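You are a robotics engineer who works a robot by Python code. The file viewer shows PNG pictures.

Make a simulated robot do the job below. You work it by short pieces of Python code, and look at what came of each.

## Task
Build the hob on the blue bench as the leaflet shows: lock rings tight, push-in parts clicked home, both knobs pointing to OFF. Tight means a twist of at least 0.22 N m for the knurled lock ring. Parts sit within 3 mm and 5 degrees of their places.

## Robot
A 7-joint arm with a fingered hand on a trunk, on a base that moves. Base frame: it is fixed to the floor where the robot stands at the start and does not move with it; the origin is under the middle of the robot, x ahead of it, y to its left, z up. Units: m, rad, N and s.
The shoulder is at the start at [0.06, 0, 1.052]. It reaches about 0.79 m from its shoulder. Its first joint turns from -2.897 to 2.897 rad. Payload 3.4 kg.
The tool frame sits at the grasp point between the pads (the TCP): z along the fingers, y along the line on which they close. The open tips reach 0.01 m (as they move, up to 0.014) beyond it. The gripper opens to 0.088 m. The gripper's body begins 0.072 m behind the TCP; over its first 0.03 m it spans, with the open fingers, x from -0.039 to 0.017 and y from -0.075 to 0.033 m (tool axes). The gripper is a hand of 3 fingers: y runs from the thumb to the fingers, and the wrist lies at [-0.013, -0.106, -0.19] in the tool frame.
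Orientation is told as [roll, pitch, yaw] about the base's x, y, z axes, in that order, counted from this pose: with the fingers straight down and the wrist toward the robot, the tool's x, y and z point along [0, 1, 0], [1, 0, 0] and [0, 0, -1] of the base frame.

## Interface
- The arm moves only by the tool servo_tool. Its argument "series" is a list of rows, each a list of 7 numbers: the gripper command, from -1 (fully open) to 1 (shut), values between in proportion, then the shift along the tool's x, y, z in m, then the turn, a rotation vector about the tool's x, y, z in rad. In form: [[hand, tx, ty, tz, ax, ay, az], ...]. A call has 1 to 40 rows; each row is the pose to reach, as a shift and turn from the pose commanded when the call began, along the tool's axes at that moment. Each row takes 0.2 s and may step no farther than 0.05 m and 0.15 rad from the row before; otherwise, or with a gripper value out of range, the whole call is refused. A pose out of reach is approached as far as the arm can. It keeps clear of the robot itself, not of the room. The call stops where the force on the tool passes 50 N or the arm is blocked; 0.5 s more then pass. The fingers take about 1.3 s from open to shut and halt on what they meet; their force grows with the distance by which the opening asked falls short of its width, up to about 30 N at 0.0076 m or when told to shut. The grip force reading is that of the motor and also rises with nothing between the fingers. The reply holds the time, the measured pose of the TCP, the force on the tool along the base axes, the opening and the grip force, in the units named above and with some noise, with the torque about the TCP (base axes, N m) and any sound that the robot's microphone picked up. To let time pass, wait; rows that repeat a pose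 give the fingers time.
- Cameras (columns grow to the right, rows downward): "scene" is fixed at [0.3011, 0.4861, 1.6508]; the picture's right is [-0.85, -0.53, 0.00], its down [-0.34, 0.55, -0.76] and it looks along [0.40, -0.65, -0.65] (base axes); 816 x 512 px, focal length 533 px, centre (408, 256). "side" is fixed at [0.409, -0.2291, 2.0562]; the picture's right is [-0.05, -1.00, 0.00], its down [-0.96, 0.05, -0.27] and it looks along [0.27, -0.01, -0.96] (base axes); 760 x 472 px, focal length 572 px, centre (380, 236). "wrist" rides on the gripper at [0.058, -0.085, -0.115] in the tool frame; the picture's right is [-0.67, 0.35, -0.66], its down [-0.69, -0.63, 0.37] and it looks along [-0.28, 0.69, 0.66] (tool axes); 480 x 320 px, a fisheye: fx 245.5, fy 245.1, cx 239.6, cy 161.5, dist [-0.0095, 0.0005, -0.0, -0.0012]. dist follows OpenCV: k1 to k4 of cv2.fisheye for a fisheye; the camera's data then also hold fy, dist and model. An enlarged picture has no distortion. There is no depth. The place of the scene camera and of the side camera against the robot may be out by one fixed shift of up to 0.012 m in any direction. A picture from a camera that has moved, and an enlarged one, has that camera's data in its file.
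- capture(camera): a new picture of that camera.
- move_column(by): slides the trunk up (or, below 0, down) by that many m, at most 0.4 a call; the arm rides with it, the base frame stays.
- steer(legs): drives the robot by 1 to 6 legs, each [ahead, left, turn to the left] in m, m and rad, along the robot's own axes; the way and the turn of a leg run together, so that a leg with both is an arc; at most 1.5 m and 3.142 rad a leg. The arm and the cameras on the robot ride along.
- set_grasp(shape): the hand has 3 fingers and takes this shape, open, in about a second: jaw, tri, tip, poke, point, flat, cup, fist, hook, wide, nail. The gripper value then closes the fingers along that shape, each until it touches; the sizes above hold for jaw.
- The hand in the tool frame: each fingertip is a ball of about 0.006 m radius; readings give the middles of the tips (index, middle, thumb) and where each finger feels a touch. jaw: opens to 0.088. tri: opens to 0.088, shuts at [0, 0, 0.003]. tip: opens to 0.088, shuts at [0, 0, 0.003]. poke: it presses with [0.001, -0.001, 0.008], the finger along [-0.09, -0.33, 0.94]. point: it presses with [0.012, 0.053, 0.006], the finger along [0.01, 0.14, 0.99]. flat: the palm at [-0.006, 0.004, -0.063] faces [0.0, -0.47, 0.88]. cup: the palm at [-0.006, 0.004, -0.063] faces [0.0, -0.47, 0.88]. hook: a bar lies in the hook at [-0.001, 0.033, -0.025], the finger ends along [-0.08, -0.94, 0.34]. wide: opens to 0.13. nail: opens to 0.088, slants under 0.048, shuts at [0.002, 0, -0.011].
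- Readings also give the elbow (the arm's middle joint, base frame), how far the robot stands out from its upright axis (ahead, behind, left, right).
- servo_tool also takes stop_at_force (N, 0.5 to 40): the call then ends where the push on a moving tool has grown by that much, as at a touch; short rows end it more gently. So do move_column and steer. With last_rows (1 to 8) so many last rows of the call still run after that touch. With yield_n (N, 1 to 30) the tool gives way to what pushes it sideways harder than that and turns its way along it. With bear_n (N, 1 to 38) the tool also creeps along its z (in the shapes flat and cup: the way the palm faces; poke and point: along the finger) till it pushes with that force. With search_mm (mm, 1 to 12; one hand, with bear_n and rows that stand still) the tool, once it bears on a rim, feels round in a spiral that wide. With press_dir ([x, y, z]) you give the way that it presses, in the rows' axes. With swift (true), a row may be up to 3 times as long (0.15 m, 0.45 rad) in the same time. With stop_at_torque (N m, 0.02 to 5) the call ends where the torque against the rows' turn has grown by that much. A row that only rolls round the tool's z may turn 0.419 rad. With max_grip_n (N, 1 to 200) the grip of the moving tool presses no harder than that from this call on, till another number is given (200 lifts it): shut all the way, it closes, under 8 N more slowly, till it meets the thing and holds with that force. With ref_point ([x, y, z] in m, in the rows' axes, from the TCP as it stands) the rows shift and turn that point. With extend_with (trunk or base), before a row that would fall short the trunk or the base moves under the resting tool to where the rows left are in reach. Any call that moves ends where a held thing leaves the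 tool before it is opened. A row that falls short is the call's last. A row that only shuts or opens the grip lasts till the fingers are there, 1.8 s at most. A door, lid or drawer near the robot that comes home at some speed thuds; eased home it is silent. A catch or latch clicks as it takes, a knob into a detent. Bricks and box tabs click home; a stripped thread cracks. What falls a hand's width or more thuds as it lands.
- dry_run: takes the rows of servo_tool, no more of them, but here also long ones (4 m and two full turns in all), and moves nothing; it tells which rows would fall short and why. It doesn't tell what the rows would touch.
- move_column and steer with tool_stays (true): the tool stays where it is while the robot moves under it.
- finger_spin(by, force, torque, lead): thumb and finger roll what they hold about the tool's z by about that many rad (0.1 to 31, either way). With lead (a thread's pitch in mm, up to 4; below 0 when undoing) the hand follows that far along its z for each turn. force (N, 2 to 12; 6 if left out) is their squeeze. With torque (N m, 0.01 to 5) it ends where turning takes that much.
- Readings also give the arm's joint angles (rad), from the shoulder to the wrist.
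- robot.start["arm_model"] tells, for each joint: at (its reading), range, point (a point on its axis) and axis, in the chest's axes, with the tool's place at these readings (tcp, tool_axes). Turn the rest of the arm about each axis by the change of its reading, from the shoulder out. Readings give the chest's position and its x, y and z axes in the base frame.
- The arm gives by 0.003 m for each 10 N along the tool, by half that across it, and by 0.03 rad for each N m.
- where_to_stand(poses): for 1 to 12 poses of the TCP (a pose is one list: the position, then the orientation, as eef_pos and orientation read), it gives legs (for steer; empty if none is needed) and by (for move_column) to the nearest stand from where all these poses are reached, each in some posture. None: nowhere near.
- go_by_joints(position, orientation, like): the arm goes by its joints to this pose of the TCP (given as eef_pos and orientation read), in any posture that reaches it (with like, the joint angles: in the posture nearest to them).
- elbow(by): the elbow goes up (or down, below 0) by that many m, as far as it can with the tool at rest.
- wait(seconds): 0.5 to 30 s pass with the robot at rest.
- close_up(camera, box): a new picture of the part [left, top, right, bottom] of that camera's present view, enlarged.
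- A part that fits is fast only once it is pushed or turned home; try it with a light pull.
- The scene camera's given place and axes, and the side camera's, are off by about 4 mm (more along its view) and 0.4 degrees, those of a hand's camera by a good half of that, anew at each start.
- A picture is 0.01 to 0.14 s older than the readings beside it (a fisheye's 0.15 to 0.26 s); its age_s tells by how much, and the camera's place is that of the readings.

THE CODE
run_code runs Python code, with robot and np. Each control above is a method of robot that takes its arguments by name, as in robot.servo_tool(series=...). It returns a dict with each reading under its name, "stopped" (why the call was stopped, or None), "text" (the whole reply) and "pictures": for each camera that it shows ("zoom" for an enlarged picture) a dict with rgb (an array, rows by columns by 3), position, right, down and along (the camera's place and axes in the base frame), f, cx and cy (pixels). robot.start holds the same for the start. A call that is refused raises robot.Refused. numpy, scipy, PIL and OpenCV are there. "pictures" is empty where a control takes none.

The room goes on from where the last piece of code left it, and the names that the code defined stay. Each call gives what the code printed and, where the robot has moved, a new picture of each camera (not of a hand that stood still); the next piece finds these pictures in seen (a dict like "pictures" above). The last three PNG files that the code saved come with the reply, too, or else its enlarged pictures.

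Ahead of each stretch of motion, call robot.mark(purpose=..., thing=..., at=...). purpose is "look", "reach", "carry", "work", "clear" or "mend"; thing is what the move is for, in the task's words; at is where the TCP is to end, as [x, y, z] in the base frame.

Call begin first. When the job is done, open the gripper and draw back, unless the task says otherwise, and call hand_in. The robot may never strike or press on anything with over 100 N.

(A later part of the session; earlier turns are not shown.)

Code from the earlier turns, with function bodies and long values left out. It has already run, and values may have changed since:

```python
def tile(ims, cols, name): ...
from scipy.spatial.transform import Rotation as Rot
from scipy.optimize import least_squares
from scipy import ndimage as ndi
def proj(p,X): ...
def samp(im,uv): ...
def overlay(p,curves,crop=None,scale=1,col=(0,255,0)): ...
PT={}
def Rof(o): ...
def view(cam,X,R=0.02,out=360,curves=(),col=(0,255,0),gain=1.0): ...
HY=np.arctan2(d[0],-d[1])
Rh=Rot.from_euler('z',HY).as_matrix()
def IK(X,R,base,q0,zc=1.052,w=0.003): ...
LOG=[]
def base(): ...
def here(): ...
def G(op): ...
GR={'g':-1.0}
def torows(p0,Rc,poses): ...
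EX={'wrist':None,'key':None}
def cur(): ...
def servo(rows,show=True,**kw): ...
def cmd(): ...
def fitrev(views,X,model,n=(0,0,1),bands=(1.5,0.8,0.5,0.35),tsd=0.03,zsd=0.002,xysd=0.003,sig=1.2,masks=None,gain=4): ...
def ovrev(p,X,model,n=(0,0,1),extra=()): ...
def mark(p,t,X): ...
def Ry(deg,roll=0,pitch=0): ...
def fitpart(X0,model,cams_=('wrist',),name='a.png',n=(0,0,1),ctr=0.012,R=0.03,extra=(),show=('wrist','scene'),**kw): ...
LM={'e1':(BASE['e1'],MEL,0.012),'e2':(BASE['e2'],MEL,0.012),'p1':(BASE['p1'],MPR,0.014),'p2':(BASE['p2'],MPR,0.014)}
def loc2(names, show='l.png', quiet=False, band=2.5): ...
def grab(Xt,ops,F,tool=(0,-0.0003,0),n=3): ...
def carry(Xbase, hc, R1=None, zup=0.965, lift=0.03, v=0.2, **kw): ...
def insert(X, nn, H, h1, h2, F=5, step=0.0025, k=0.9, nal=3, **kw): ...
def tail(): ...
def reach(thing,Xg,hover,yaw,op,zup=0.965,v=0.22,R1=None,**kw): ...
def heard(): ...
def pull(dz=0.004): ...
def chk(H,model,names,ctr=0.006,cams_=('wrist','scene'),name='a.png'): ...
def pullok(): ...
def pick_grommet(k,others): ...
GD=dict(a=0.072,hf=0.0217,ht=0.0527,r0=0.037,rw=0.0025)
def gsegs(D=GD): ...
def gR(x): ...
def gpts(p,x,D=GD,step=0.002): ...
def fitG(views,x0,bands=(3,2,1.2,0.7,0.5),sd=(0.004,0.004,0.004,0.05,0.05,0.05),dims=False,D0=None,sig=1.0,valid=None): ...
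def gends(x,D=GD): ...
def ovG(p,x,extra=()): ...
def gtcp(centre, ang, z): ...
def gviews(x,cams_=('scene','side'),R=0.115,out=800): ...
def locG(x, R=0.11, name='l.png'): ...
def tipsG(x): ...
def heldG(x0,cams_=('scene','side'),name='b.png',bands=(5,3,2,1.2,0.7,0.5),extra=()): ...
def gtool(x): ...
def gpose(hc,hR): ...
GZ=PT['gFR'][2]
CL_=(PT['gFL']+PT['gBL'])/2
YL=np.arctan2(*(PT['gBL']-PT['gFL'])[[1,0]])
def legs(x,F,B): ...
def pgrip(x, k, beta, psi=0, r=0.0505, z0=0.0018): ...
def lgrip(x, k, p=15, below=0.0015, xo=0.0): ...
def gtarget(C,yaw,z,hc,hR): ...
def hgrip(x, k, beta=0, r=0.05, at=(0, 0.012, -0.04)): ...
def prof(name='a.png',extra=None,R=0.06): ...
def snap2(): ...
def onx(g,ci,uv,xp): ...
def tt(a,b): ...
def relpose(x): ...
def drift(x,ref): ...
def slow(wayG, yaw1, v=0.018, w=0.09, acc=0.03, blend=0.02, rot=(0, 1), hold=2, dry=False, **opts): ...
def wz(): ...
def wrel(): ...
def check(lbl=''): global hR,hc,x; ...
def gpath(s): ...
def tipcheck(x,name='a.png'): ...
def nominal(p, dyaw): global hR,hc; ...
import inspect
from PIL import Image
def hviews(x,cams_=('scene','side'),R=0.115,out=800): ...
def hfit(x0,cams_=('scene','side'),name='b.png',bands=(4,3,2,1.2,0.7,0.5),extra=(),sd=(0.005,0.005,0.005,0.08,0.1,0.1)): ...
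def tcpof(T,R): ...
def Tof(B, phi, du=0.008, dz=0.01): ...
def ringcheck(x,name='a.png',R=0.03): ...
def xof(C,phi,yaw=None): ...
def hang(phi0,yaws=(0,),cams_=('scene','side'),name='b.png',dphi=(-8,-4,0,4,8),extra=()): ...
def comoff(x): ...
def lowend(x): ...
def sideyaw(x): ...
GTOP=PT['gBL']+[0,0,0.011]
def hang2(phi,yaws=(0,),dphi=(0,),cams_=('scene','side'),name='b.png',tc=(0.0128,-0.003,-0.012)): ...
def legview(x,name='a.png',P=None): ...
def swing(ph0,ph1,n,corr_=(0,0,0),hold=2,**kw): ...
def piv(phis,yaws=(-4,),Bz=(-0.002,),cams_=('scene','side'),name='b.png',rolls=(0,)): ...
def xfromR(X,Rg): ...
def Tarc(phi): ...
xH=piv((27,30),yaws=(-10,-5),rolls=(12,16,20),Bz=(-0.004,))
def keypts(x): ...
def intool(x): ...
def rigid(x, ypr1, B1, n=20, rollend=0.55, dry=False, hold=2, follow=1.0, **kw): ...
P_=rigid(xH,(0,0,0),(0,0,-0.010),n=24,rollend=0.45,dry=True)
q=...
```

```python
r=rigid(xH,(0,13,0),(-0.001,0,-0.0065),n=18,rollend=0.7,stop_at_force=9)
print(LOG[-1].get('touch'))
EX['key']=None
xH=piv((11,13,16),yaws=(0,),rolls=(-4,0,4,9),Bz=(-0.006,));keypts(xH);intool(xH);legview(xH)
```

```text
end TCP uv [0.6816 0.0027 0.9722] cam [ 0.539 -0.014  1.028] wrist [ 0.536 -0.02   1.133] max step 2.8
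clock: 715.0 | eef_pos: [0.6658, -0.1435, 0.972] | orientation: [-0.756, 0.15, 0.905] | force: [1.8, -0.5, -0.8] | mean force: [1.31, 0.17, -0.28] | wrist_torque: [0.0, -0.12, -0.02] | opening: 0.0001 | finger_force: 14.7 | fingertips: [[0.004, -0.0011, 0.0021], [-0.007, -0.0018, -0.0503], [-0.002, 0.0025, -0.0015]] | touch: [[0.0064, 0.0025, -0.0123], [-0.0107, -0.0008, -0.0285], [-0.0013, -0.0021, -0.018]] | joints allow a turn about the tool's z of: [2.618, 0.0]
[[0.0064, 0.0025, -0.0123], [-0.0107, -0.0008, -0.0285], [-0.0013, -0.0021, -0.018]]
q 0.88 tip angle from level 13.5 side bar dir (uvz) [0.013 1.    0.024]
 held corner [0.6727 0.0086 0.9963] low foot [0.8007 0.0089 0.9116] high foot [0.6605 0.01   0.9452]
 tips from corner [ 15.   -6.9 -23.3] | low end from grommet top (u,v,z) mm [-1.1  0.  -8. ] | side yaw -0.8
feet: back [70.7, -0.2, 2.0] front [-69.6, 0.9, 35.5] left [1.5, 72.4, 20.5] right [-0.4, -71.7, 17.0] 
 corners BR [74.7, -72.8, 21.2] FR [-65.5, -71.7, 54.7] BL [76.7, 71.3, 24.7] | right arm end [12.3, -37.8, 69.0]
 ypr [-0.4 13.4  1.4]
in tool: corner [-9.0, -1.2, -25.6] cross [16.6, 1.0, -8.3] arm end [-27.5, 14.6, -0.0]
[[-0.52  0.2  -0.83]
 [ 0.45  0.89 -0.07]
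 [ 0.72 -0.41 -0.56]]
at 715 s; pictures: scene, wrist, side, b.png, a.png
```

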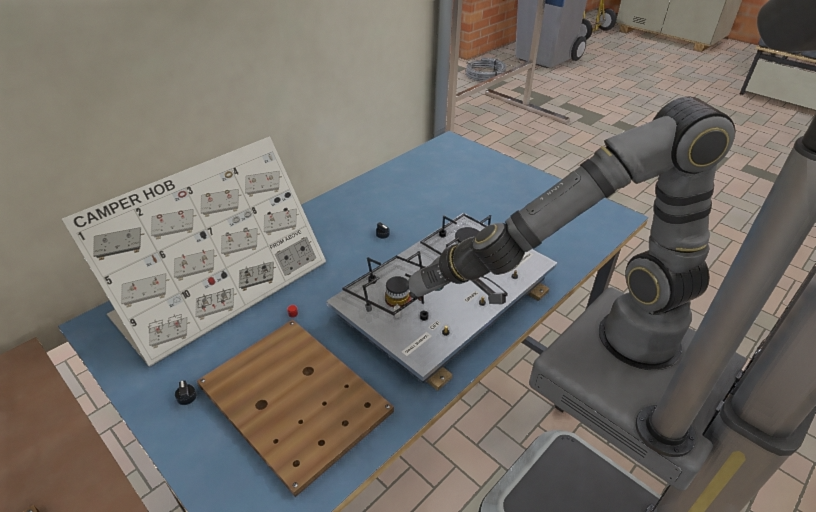

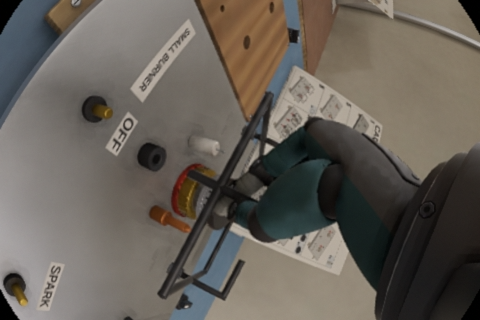

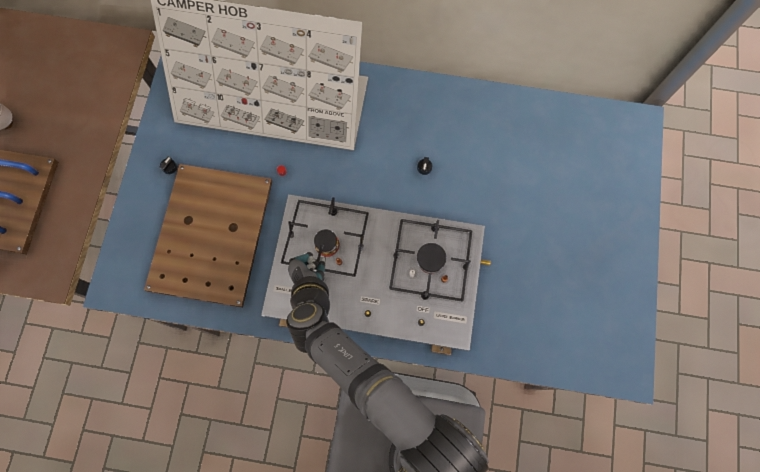

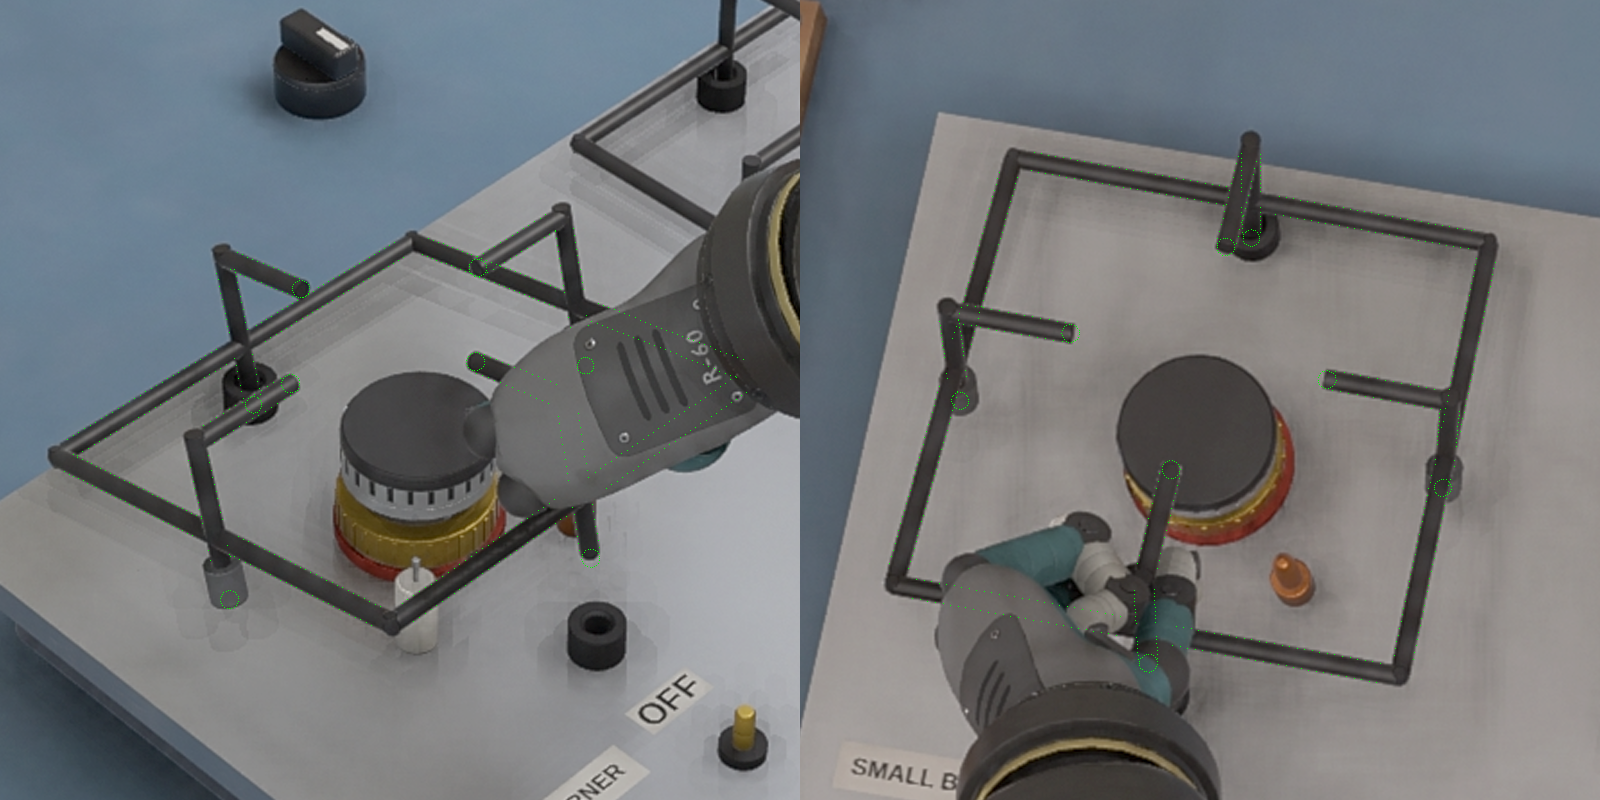

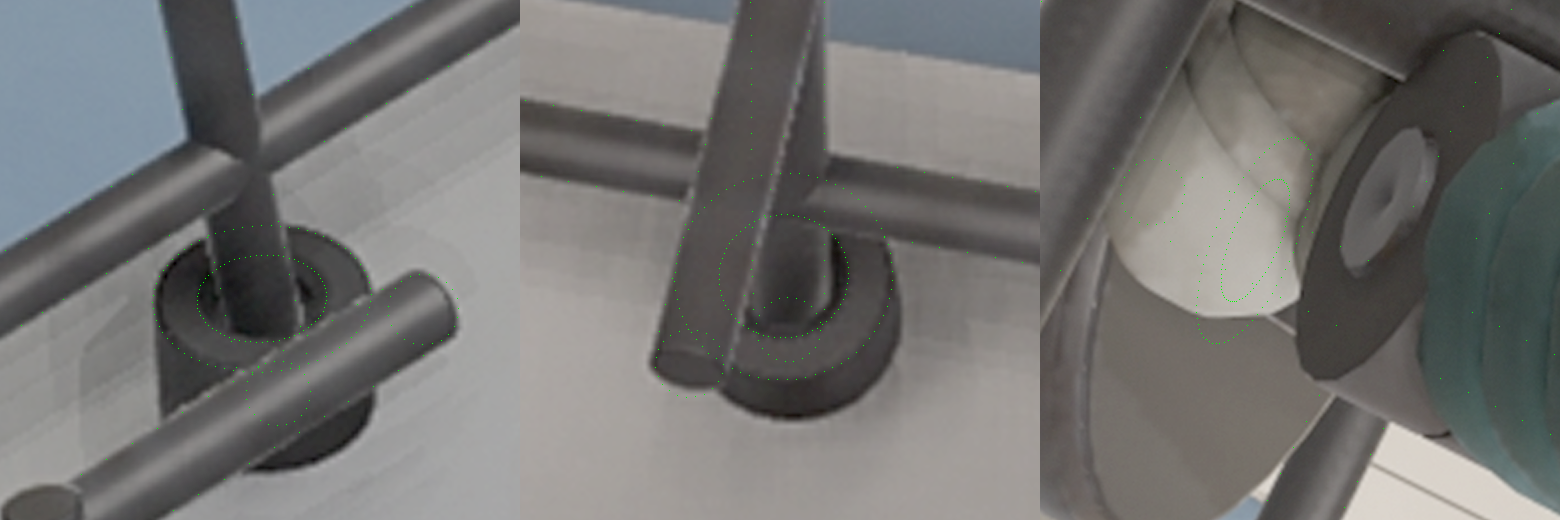

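```python
print(LOG[-1]['joint angles'])
P_=rigid(xH,(0,0.4,0),(0,0,-0.0097),n=18,rollend=0.6,dry=True)
txt=robot.dry_run(series=torows(*cmd(),P_))['text']
if 'every row is in reach' in txt:
    r=rigid(xH,(0,0.4,0),(0,0,-0.0097),n=18,rollend=0.6,stop_at_force=6)
    print(LOG[-1].get('touch'),LOG[-1]['joint angles'])
    EX['key']=None
    xH=piv((0.5,3,5),yaws=(0,),rolls=(0,),Bz=(-0.009,));keypts(xH);intool(xH);legview(xH,P=PT['gFL']+[0,0,0.011])
```

```text
[0.339, 0.079, 1.267, 2.222, -1.34, 0.524, 0.56]
end TCP uv [0.6721 0.0014 0.942 ] cam [ 0.52  -0.016  0.965] wrist [ 0.495 -0.018  1.067] max step 2.2
every row is in reach
end TCP uv [0.6721 0.0014 0.942 ] cam [ 0.52  -0.016  0.965] wrist [ 0.495 -0.018  1.067] max step 2.2
clock: 719.2 | eef_pos: [0.6569, -0.1419, 0.9423] | orientation: [-0.973, 0.073, 0.889] | force: [1.7, 0.6, 1.5] | mean force: [1.17, 0.41, 0.61] | wrist_torque: [-0.01, -0.11, -0.02] | opening: 0.0001 | finger_force: 14.1 | fingertips: [[0.004, -0.0011, 0.0021], [-0.007, -0.0018, -0.0503], [-0.002, 0.0025, -0.0015]] | touch: [[0.0054, 0.0033, -0.0134], [-0.0107, -0.0014, -0.029], [-0.0007, -0.0034, -0.0184]] | joints allow a turn about the tool's z of: [2.094, -3.665]
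[[0.0054, 0.0033, -0.0134], [-0.0107, -0.0014, -0.029], [-0.0007, -0.0034, -0.0184]] [0.082, 0.298, 1.148, 2.367, -1.955, 0.916, 1.072]
q 0.9 tip angle from level 0.9 side bar dir (uvz) [0.001 1.    0.015]
 held corner [0.6579 0.0081 0.9641] low foot [0.8013 0.0089 0.9094] high foot [0.6571 0.009  0.9116]
 tips from corner [ 14.8  -7.1 -24.2] | low end from grommet top (u,v,z) mm [ -0.8  -0.  -10.2] | side yaw -0.1
feet: back [71.3, -0.2, -0.2] front [-72.9, -0.1, 2.0] left [-0.8, 71.9, 2.0] right [-0.9, -72.3, -0.2] 
 corners BR [71.5, -72.7, 20.2] FR [-72.6, -72.6, 22.4] BL [71.7, 71.5, 22.4] | right arm end [-0.1, -37.8, 52.8]
 ypr [-0.   0.9  0.9]
in tool: corner [-9.6, -1.7, -25.8] cross [16.3, 0.8, -8.9] arm end [-27.8, 14.2, -0.1]
[[-0.52  0.19 -0.84]
 [ 0.45  0.89 -0.08]
 [ 0.73 -0.42 -0.54]]
at 719 s; pictures: scene, wrist, side, b.png, a.png
```

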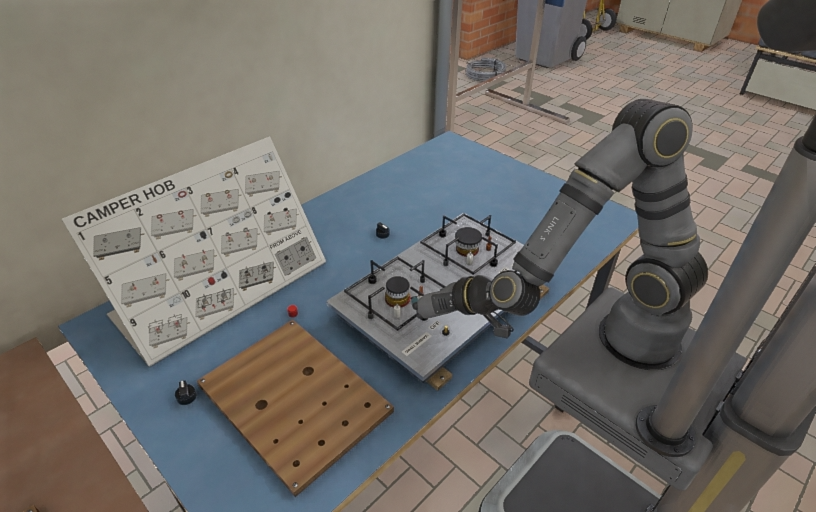

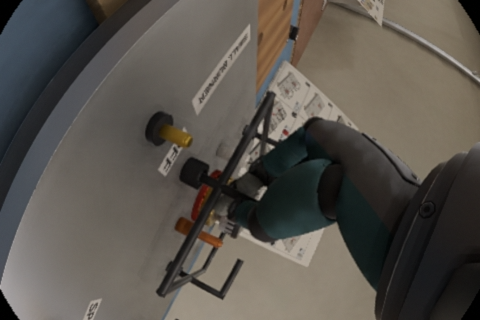

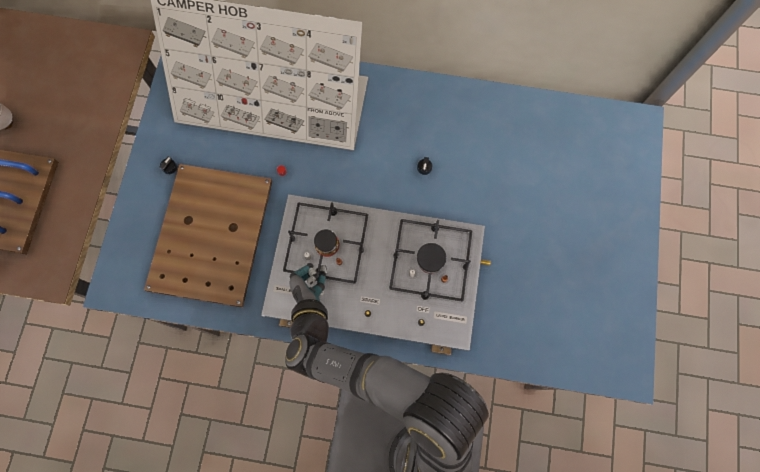

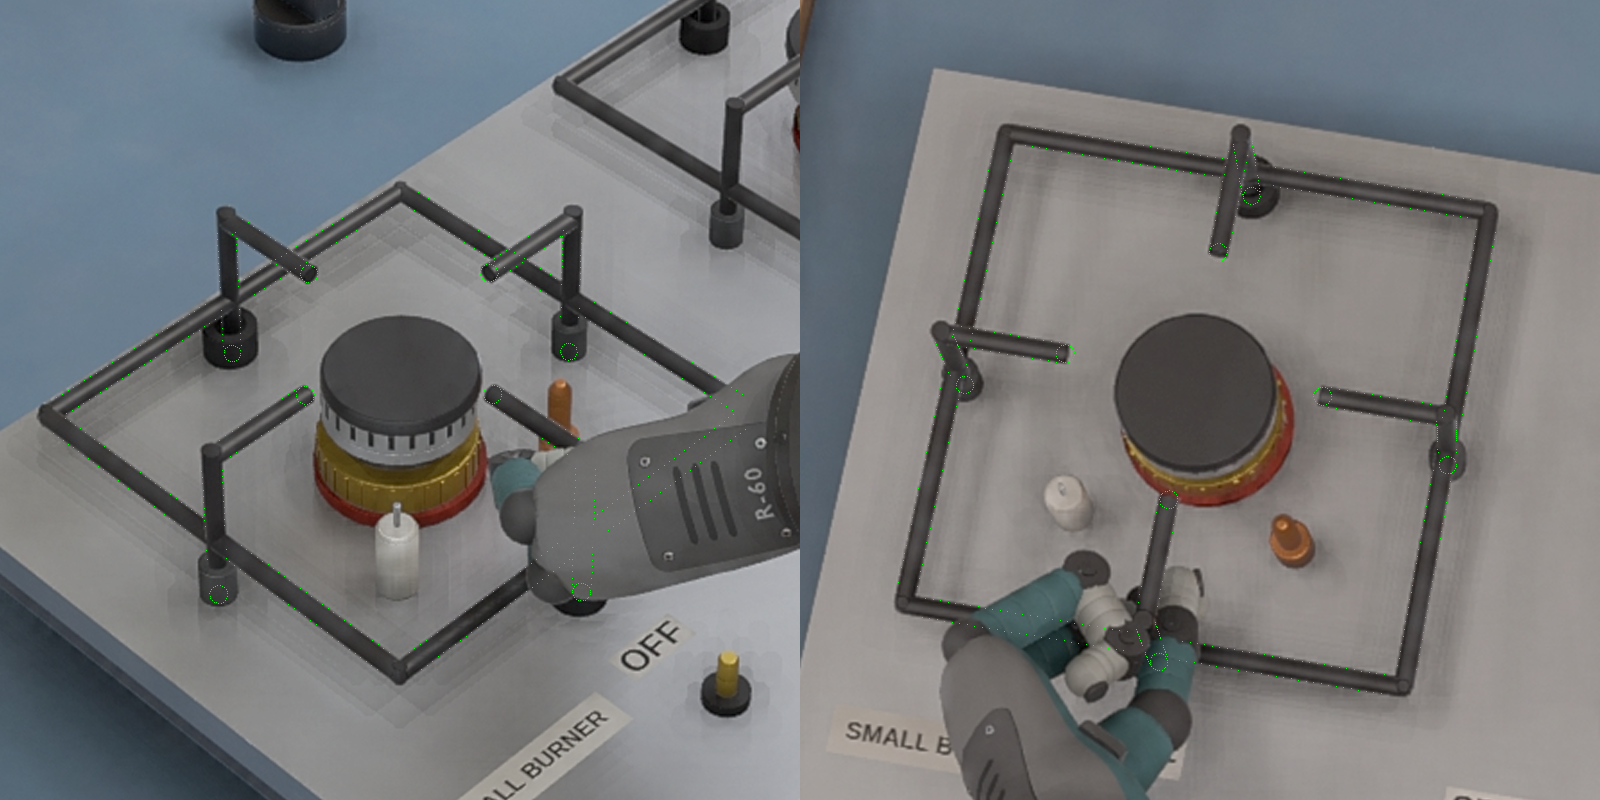

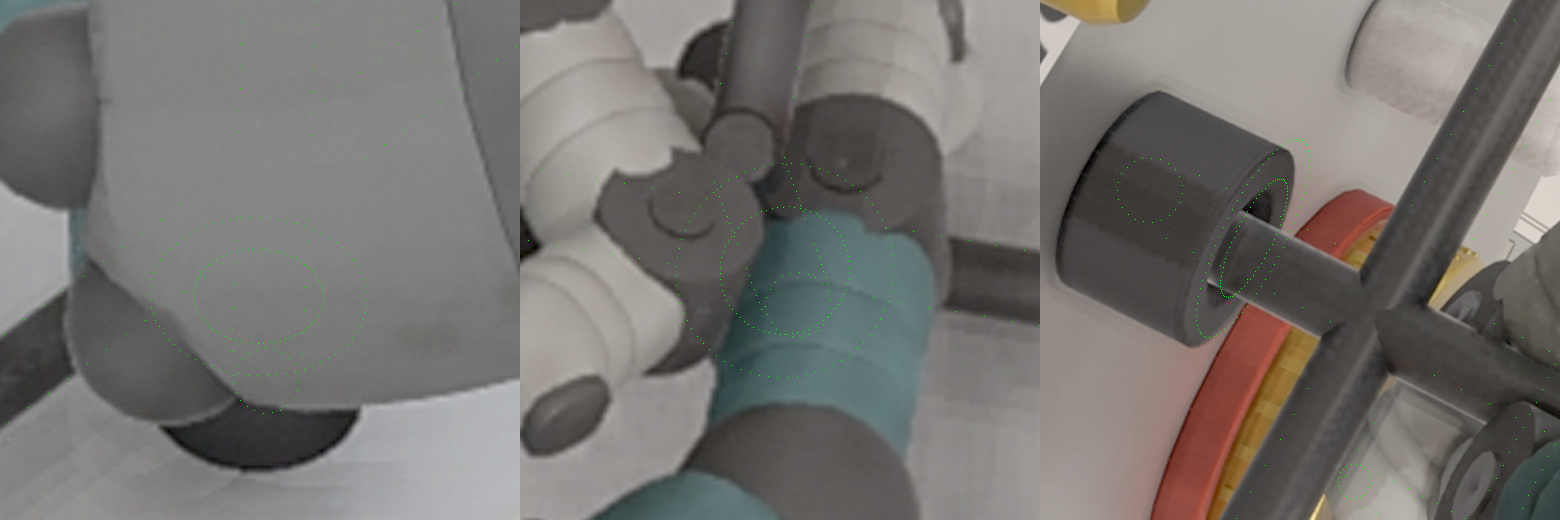

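```python
a=robot.close_up(camera='side',box=[225,85,365,150])['pictures']['zoom']
b=robot.close_up(camera='scene',box=[185,225,330,325])['pictures']['zoom']
Image.fromarray(a['rgb']).save('a.png');Image.fromarray(b['rgb']).save('b.png')
KL=np.array([0.9305,0.2085,0.865]);KR=np.array([0.9005,-0.3665,0.865]);BT=np.array([0.906,-0.045,0.86])
ims=[view(c,X,0.027,400,gain=1.7)['ov'] for c in ('scene','side') for X in (KL,KR,BT)]+[view('wrist',PT['sL']-[0,0,0.008],0.014,400,gain=1.3)['ov'],view('scene',PT['sL']-[0,0,0.008],0.014,400,gain=1.3)['ov'],view('scene',PT['sM']-[0,0,0.008],0.014,400,gain=1.3)['ov']]
tile(ims,3,'c.png')
```

```text
at 719 s; pictures: a.png, b.png, c.png
```

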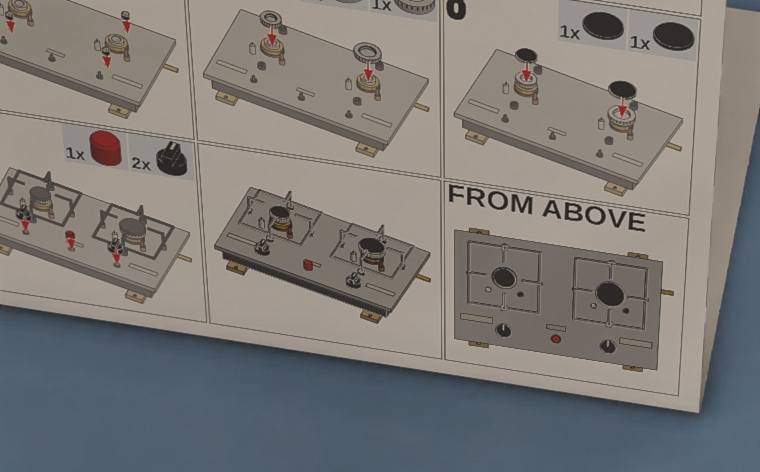

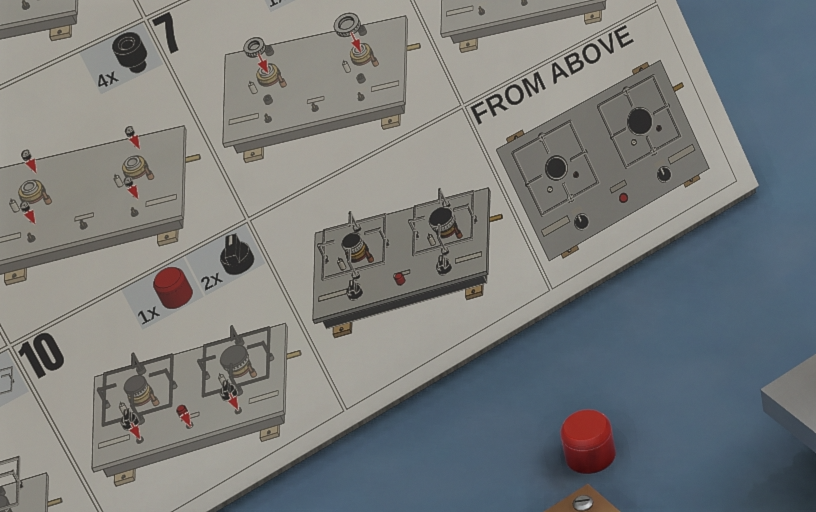

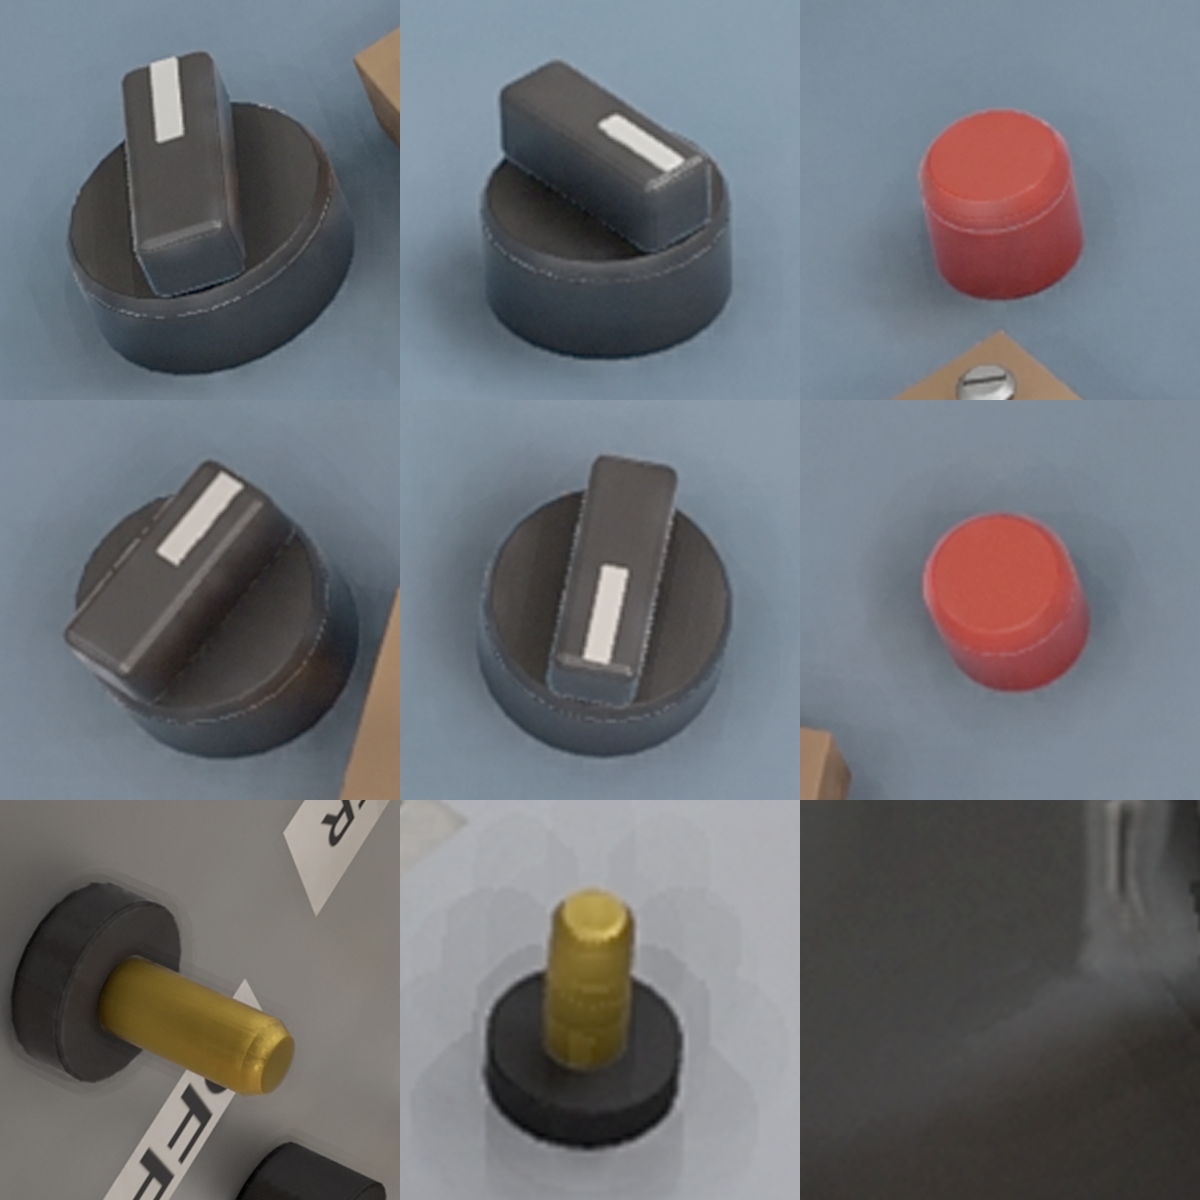

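```python
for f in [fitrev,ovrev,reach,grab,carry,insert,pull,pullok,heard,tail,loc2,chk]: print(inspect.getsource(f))
print({k:(np.round(v[0],4) if isinstance(v,(tuple,list)) else v) for k,v in LM.items()})
```

```text
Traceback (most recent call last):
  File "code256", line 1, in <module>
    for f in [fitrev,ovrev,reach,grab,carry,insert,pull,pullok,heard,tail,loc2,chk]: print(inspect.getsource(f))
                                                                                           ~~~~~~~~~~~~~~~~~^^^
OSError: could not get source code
at 719 s; pictures: none, as the robot has not moved
```

```python
KD={'R':0.0168,'hs':0.0140,'L':0.0155,'W':0.0056,'H':0.0287,'s0':0.0015,'s1':0.0145,'sw':0.0017}
def kpts(p,x,D=KD,vis=None):
    Rg=gR(x);c=Rg.T@(p['position']-x[:3]);P=[];O=[];K=[]
    def line(A,B,o,n,k):
        A,B=np.array(A,float),np.array(B,float);P.append(A+np.linspace(0,1,n)[:,None]*(B-A));O.append(np.tile(o,(n,1)));K.append([k]*n)
    az=np.arctan2(c[1],c[0]) if vis is None else vis[0];da=np.arccos(min(1,D['R']/np.hypot(c[0],c[1])))
    a_=az+np.linspace(-1,1,50)*1.35;e=np.c_[np.cos(a_),np.sin(a_),0*a_];P.append(e*D['R']+[0,0,0.0003]);O.append(e-[0,0,1]);K.append([0]*50)
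    for s in (1,-1):
        t=np.arctan2(c[1],c[0])+s*da;e=np.array([np.cos(t),np.sin(t),0]);line(e*D['R']+[0,0,0.002],e*D['R']+[0,0,D['hs']-0.002],e,14,0)
        a_=az+s*np.linspace(1.75,2.45,12);e=np.c_[np.cos(a_),np.sin(a_),0*a_];P.append(e*(D['R']-0.0004)+[0,0,D['hs']-0.0004]);O.append(e+[0,0,1]);K.append([0]*12)
        line([D['s0']+0.001,s*D['sw'],D['H']],[D['s1']-0.001,s*D['sw'],D['H']],[0,s,0],20,1)
    line([D['s0'],-0.001,D['H']],[D['s0'],0.001,D['H']],[-1,0,0],5,1);line([D['s1'],-0.001,D['H']],[D['s1'],0.001,D['H']],[1,0,0],5,1)
    sy,sx=(-np.sign(c[1]),-np.sign(c[0])) if vis is None else vis[1:]
    line([-D['L']+0.002,sy*(D['W']-0.0003),D['H']-0.0003],[D['L']-0.002,sy*(D['W']-0.0003),D['H']-0.0003],[0,sy,1],30,2)
    line([sx*(D['L']-0.0003),-D['W']+0.002,D['H']-0.0003],[sx*(D['L']-0.0003),D['W']-0.002,D['H']-0.0003],[sx,0,1],8,2)
    P,O=np.concatenate(P),np.concatenate(O).astype(float);return x[:3]+P@Rg.T,O@Rg.T,np.concatenate(K),(az,sy,sx)
def fitK(views,x0,bands=(2.5,1.5,0.8,0.5,0.35),sd=(0.003,0.003,0.0003,0.1,0.001,0.001),keys=(),sig=1.2,occl=None):
    D0=dict(KD);ims=[ndi.gaussian_filter(p['rgb'].astype(float).mean(2,keepdims=True),(sig,sig,0)) for p in views]
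    x=np.r_[x0,[D0[k] for k in keys]];x00=x.copy();sd=np.r_[sd,[0.002]*len(keys)];DD=lambda y:{**D0,**dict(zip(keys,y[6:]))}
    for band in bands:
        data=[]
        for j,(p,im) in enumerate(zip(views,ims)):
            P,O,K,vis=kpts(p,x,DD(x));uv=proj(p,P);tg=np.gradient(uv,axis=0);br=np.linalg.norm(np.diff(P,axis=0),axis=1)>0.0018
            for i in np.where(br)[0]: tg[i]=uv[i]-uv[i-1];tg[i+1]=uv[min(i+2,len(uv)-1)]-uv[i+1]
            nr=np.c_[tg[:,1],-tg[:,0]];nr/=np.linalg.norm(nr,axis=1)[:,None]+1e-9;nr*=np.sign(((proj(p,P+1e-4*O)-uv)*nr).sum(1))[:,None]
            ppm=p['f']/abs((x[:3]-p['position'])@p['along'])*1e-3;ts=np.linspace(-band,band,25);M=len(P);Hh,Ww=im.shape[:2]
            s=samp(im,np.clip((uv[:,None]+(ts[None,:]*ppm)[:,:,None]*nr[:,None]).reshape(-1,2),0,[Ww-1.01,Hh-1.01])).reshape(M,25)
            gm=np.gradient(s,ts,axis=1)*np.where(K==1,-1,1)[:,None];i=np.argmax(gm,1);ok=(i>0)&(i<24);i=np.clip(i,1,23);ar=np.arange(M)
            den=gm[ar,i-1]-2*gm[ar,i]+gm[ar,i+1];o=np.where(den<0,0.5*(gm[ar,i-1]-gm[ar,i+1])/np.minimum(den,-1e-9),0)
            tgt=uv+nr*((ts[i]+np.clip(o,-1,1)*(ts[1]-ts[0]))*ppm)[:,None];w=ok*np.clip((gm[ar,i]-np.where(K==1,60,15))/30,0,1)
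            if occl is not None: w=w*occl(p,P)
            data.append((p,tgt,nr,w/ppm,vis))
        def f(y): return np.concatenate([((proj(p,kpts(p,y,DD(y),vis)[0])-tgt)*nr).sum(1)*w/(0.25*band+0.03) for p,tgt,nr,w,vis in data]+[np.tile((y-x00)/sd/10,100)])
        x=least_squares(f,x,loss='cauchy',x_scale=np.r_[[1e-3]*3,[0.03]*3,[1e-3]*len(keys)],max_nfev=15).x
    res=np.abs(f(x)[:-100*len(x)]);return x[:6],float(np.mean(res[res>0]<1)),int((res>0).sum()),DD(x)
def ovK(p,x,extra=()): return overlay(p,[kpts(p,x)[0]]+list(extra))
TZ=0.8493;ims=[];KN={}
for nm,X,yw in (('L',KL,-36.8),('R',KR,165.2)):
    vs=[view(c,X,0.027,500,gain=1.5) for c in ('scene','side')]
    y,q_,n_,D=fitK(vs,np.r_[X[:2],TZ,np.radians(yw),0,0],keys=('R','hs','L','W','H','s0','s1','sw'),bands=(3,2,1.2,0.7,0.5,0.35))
    print(nm,y[:3].round(4),np.round(Rh.T@y[:3],4),np.degrees(y[3]-HY).round(1),q_,n_,{k:round(v*1e3,2) for k,v in D.items()});KN[nm]=(y,D,vs)
KD.update({k:(KN['L'][1][k]+KN['R'][1][k])/2 for k in KD})
tile([ovK(p,KN[nm][0]) for nm in 'LR' for p in KN[nm][2]],2,'a.png')
MBT=[('side',0.0102,0.001,0.016),('front',0.0102,0.0002),('back',0.0098,0.0183)]
XB,nB=fitpart(np.r_[BT[:2],TZ],MBT,cams_=('scene','side'),show=('scene','side'),name='b.png',ctr=0.009,R=0.02,zsd=0.0005,tsd=0.001,bands=(2.5,1.5,0.8,0.5,0.35));print(np.round(Rh.T@XB,4))
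```

```text
L [0.9306 0.209  0.8493] [0.8648 0.4024 0.8493] -23.5 0.7645161290322581 310 {'R': np.float64(16.71), 'hs': np.float64(15.99), 'L': np.float64(15.65), 'W': np.float64(5.72), 'H': np.float64(28.1), 's0': np.float64(0.71), 's1': np.float64(14.62), 'sw': np.float64(1.78)}
R [ 0.9004 -0.3677  0.8497] [ 0.958  -0.1676  0.8497] 177.2 0.8323529411764706 340 {'R': np.float64(16.75), 'hs': np.float64(15.64), 'L': np.float64(15.41), 'W': np.float64(5.92), 'H': np.float64(28.5), 's0': np.float64(0.75), 's1': np.float64(14.76), 'sw': np.float64(1.8)}
part [ 0.9069 -0.0455  0.8498] tilt [-0.   -0.01] q 0.54
[0.8958 0.1486 0.8498]
at 719 s; pictures: a.png, b.png
```

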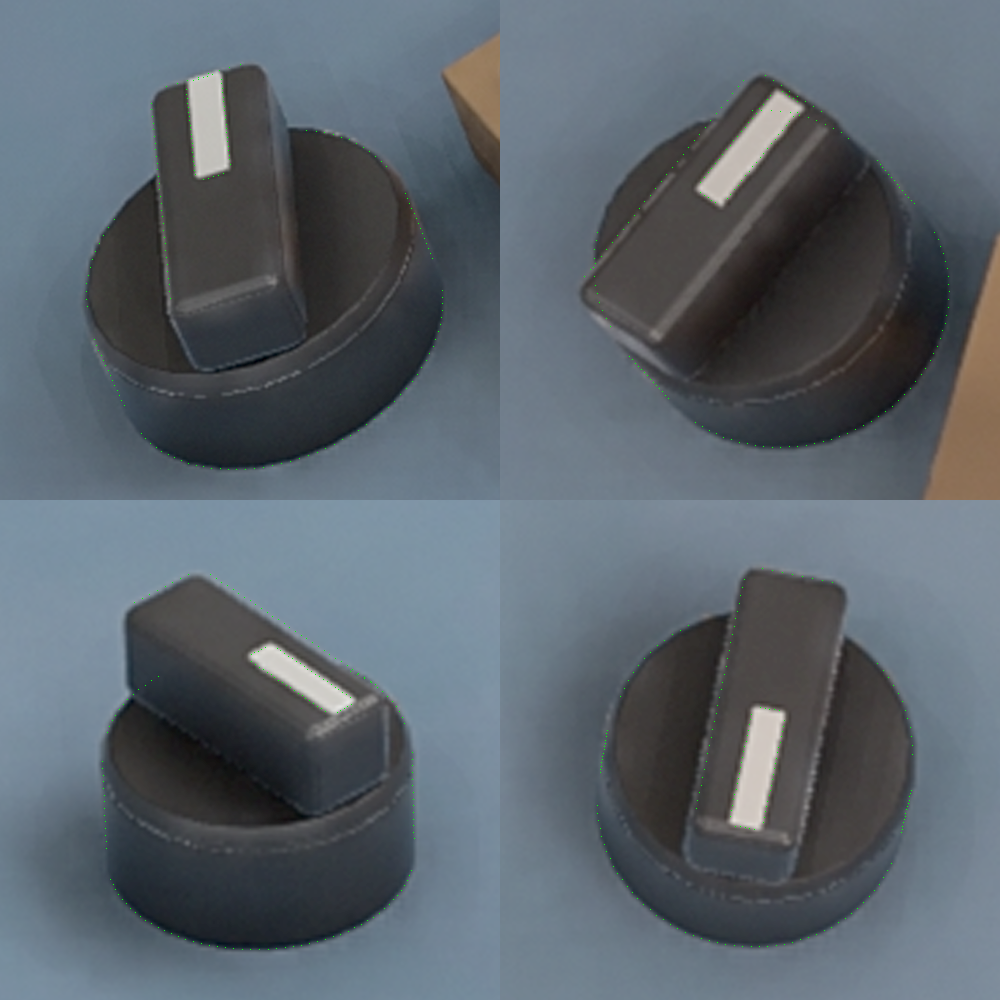

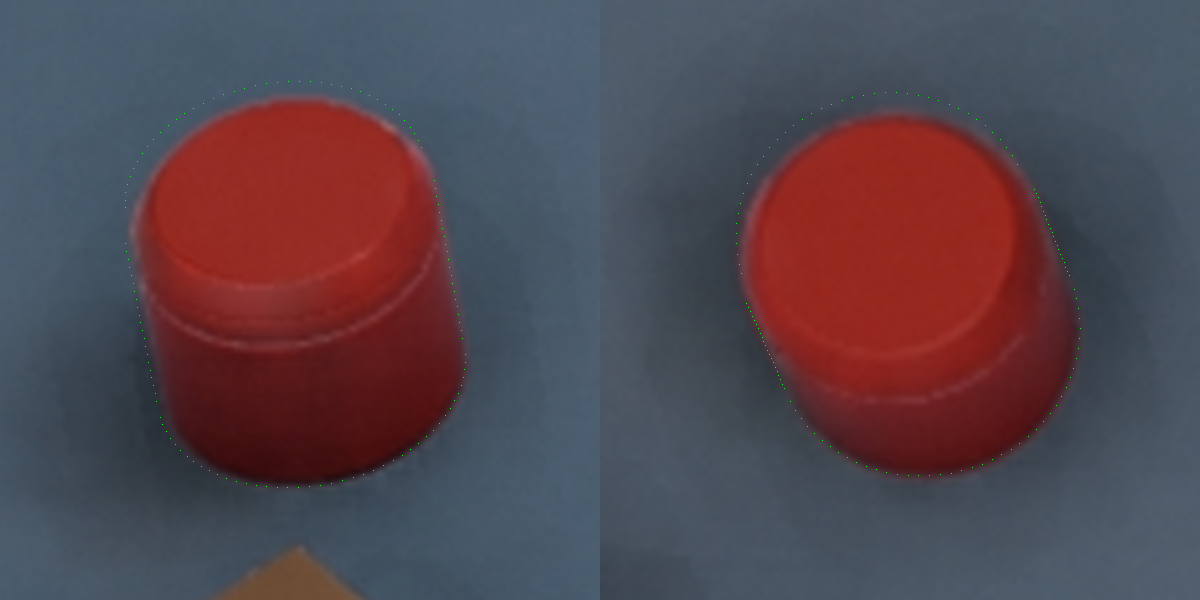

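```python
MBT=[('side',0.0099,0.001,0.014),('front',0.0099,0.0002),('back',0.0088,0.0178)]
xKR=KN['R'][0].copy();xKL=KN['L'][0].copy();xKR[2]=TZ
def kgrip(x,rel_yaw,lean,hh=0.0225):
    # tip pinch across the bar; rel_yaw +-90 from the pointer; lean about the pinch axis
    Rg=gR(x);R=Rg@Rof([np.radians(lean),0,np.radians(rel_yaw)]);return x[:3]+Rg@[0,0,hh]-R@np.array([0,-0.0008,0.0027]),R
def kplace(k,h=0.0042): return np.r_[PT[k][:2],GZ+h,HY,0,0]
q0=np.array(LOG[-1]['joint angles']);bs=base()
def trial(bs,zc,xk,rel_yaw,lean,k,q0=np.array([0.5,0.8,1.4,1.3,-0.6,1.1,-0.8]),sgn=None):
    Xa,Ra=kgrip(xk,rel_yaw,lean);Xb,Rb=kgrip(kplace(k),rel_yaw,lean);dy=(HY-xk[3]+np.pi)%(2*np.pi)-np.pi
    if sgn is not None and dy*sgn<0: dy+=sgn*2*np.pi
    seq=[(Xa,Ra),(Xa+[0,0,0.14],Ra)]+[((Xa+(Xb-Xa)*t)*[1,1,0]+[0,0,1.01],Rot.from_euler('z',dy*t).as_matrix()@Ra) for t in np.linspace(0.125,1,8)]+[(Xb,Rb)]
    q=q0;out=[]
    for X,R in seq:
        q,e1,e2=IK(X,R,bs,q,zc);out.append(np.r_[q,e1*1e3+e2*100])
    return np.array(out),seq
for lean in (-18,-24):
    o,seq=trial(bs,1.04,xKR,-90,lean,'sR',sgn=-1);print(lean,(Rh.T@seq[0][1][:,2]).round(2));print(o.round(2))
```

```text
-18 [ 0.31 -0.02 -0.95]
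[[  0.41   1.42   1.29   0.76  -0.68   1.05  -1.5    0.01]
 [  0.15   1.26   1.31   0.24  -0.65   1.43  -1.5    2.1 ]
 [ -0.01   1.25   1.23   0.03  -0.77   1.51  -1.17  50.41]
 [ -0.1    1.2    1.09   0.03  -0.92   1.56  -0.71  93.66]
 [ -0.22   1.17   0.9    0.03  -1.06   1.68  -0.24 123.1 ]
 [ -0.33   1.18   0.68   0.03  -1.14   1.86   0.18 139.89]
 [ -0.42   1.22  -0.66   0.03  -0.01   2.01   0.51 153.1 ]
 [ -0.85   0.07  -0.34   1.95  -0.71   1.31   1.46   0.01]
 [ -0.86   0.07  -0.34   1.95  -0.58   1.53   1.74   0.  ]
 [ -0.85   0.04  -0.36   1.98  -0.42   1.68   2.02   0.  ]
 [ -0.83   0.17  -0.36   2.09  -0.39   1.46   2.08   0.  ]]
-24 [ 0.41 -0.02 -0.91]
[[ 0.53  1.39  1.3   0.98 -0.73  0.88 -1.48  0.  ]
 [ 0.42  1.19  1.38  0.73 -0.66  1.17 -1.43  0.  ]
 [ 0.71  0.85  1.25  1.39 -0.67  0.71 -0.84  0.01]
 [ 0.68  0.45  1.03  1.71 -0.69  0.49 -0.24  0.  ]
 [ 0.53  0.22  0.9   1.87 -0.92  0.59  0.43  0.  ]
 [ 0.41  0.16  0.88  1.92 -1.    0.89  0.89  0.  ]
 [ 0.31  0.18  0.88  1.91 -0.96  1.22  1.22  0.  ]
 [ 0.25  0.21  0.86  1.88 -0.86  1.5   1.51  0.  ]
 [ 0.23  0.21  0.83  1.88 -0.69  1.69  1.78  0.  ]
 [ 0.27  0.15  0.78  1.92 -0.47  1.79  2.03  0.  ]
 [ 0.22  0.31  0.75  2.02 -0.54  1.62  2.19  0.  ]]
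at 719 s; pictures: none, as the robot has not moved
```

```python
p0,Rc=cmd();zb=-Rc[:,2];tgt=p0+zb*0.05
mark('clear','pan support',tgt)
poses=[(p0,Rc,G(0.008)),(p0+zb*0.001,Rc,G(0.017)),(p0+zb*0.003,Rc,G(0.025))];GR['g']=G(0.025)
poses+=[(p0+zb*d,Rc,GR['g']) for d in (0.007,0.012,0.018,0.026,0.035,0.044,0.05)]
r=servo(torows(p0,Rc,poses),stop_at_force=6)
EX['key']=None
xL=heldG(np.r_[CL_[:2],GZ,YL,0,0],bands=(3,2,1.2,0.7,0.5));keypts(xL);legs(xL,'gFL','gBL')
```

```text
clock: 723.1 | eef_pos: [0.6251, -0.1138, 0.9697] | orientation: [-0.972, 0.076, 0.892] | force: [1.0, 1.0, -0.2] | wrist_torque: [-0.02, -0.02, -0.01] | opening: 0.0266 | finger_force: 0.1 | fingertips: [[0.0005, 0.0176, 0.0031], [-0.0085, -0.0026, -0.0398], [-0.0002, -0.0188, 0.0026]] | joints allow a turn about the tool's z of: [2.269, -3.491] | heard: pop
support [ 0.7155 -0.1473  0.9099] yaw -12.13 tilt rotvec deg [0.18 0.38] q 0.91
feet: back [72.5, -0.4, -0.2] front [-71.7, -0.8, 0.8] left [0.2, 71.5, 0.4] right [0.6, -72.8, 0.2] 
 corners BR [72.9, -72.6, 21.2] FR [-71.3, -73.0, 22.2] BL [72.5, 71.6, 21.4] | right arm end [0.9, -37.5, 52.8]
 ypr [0.2 0.4 0.1]
front leg [ 0.16 -1.11  0.79] back leg [ 0.38 -0.34 -0.23] feet [0.41 0.16]
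at 723 s; pictures: scene, wrist, side, b.png
```

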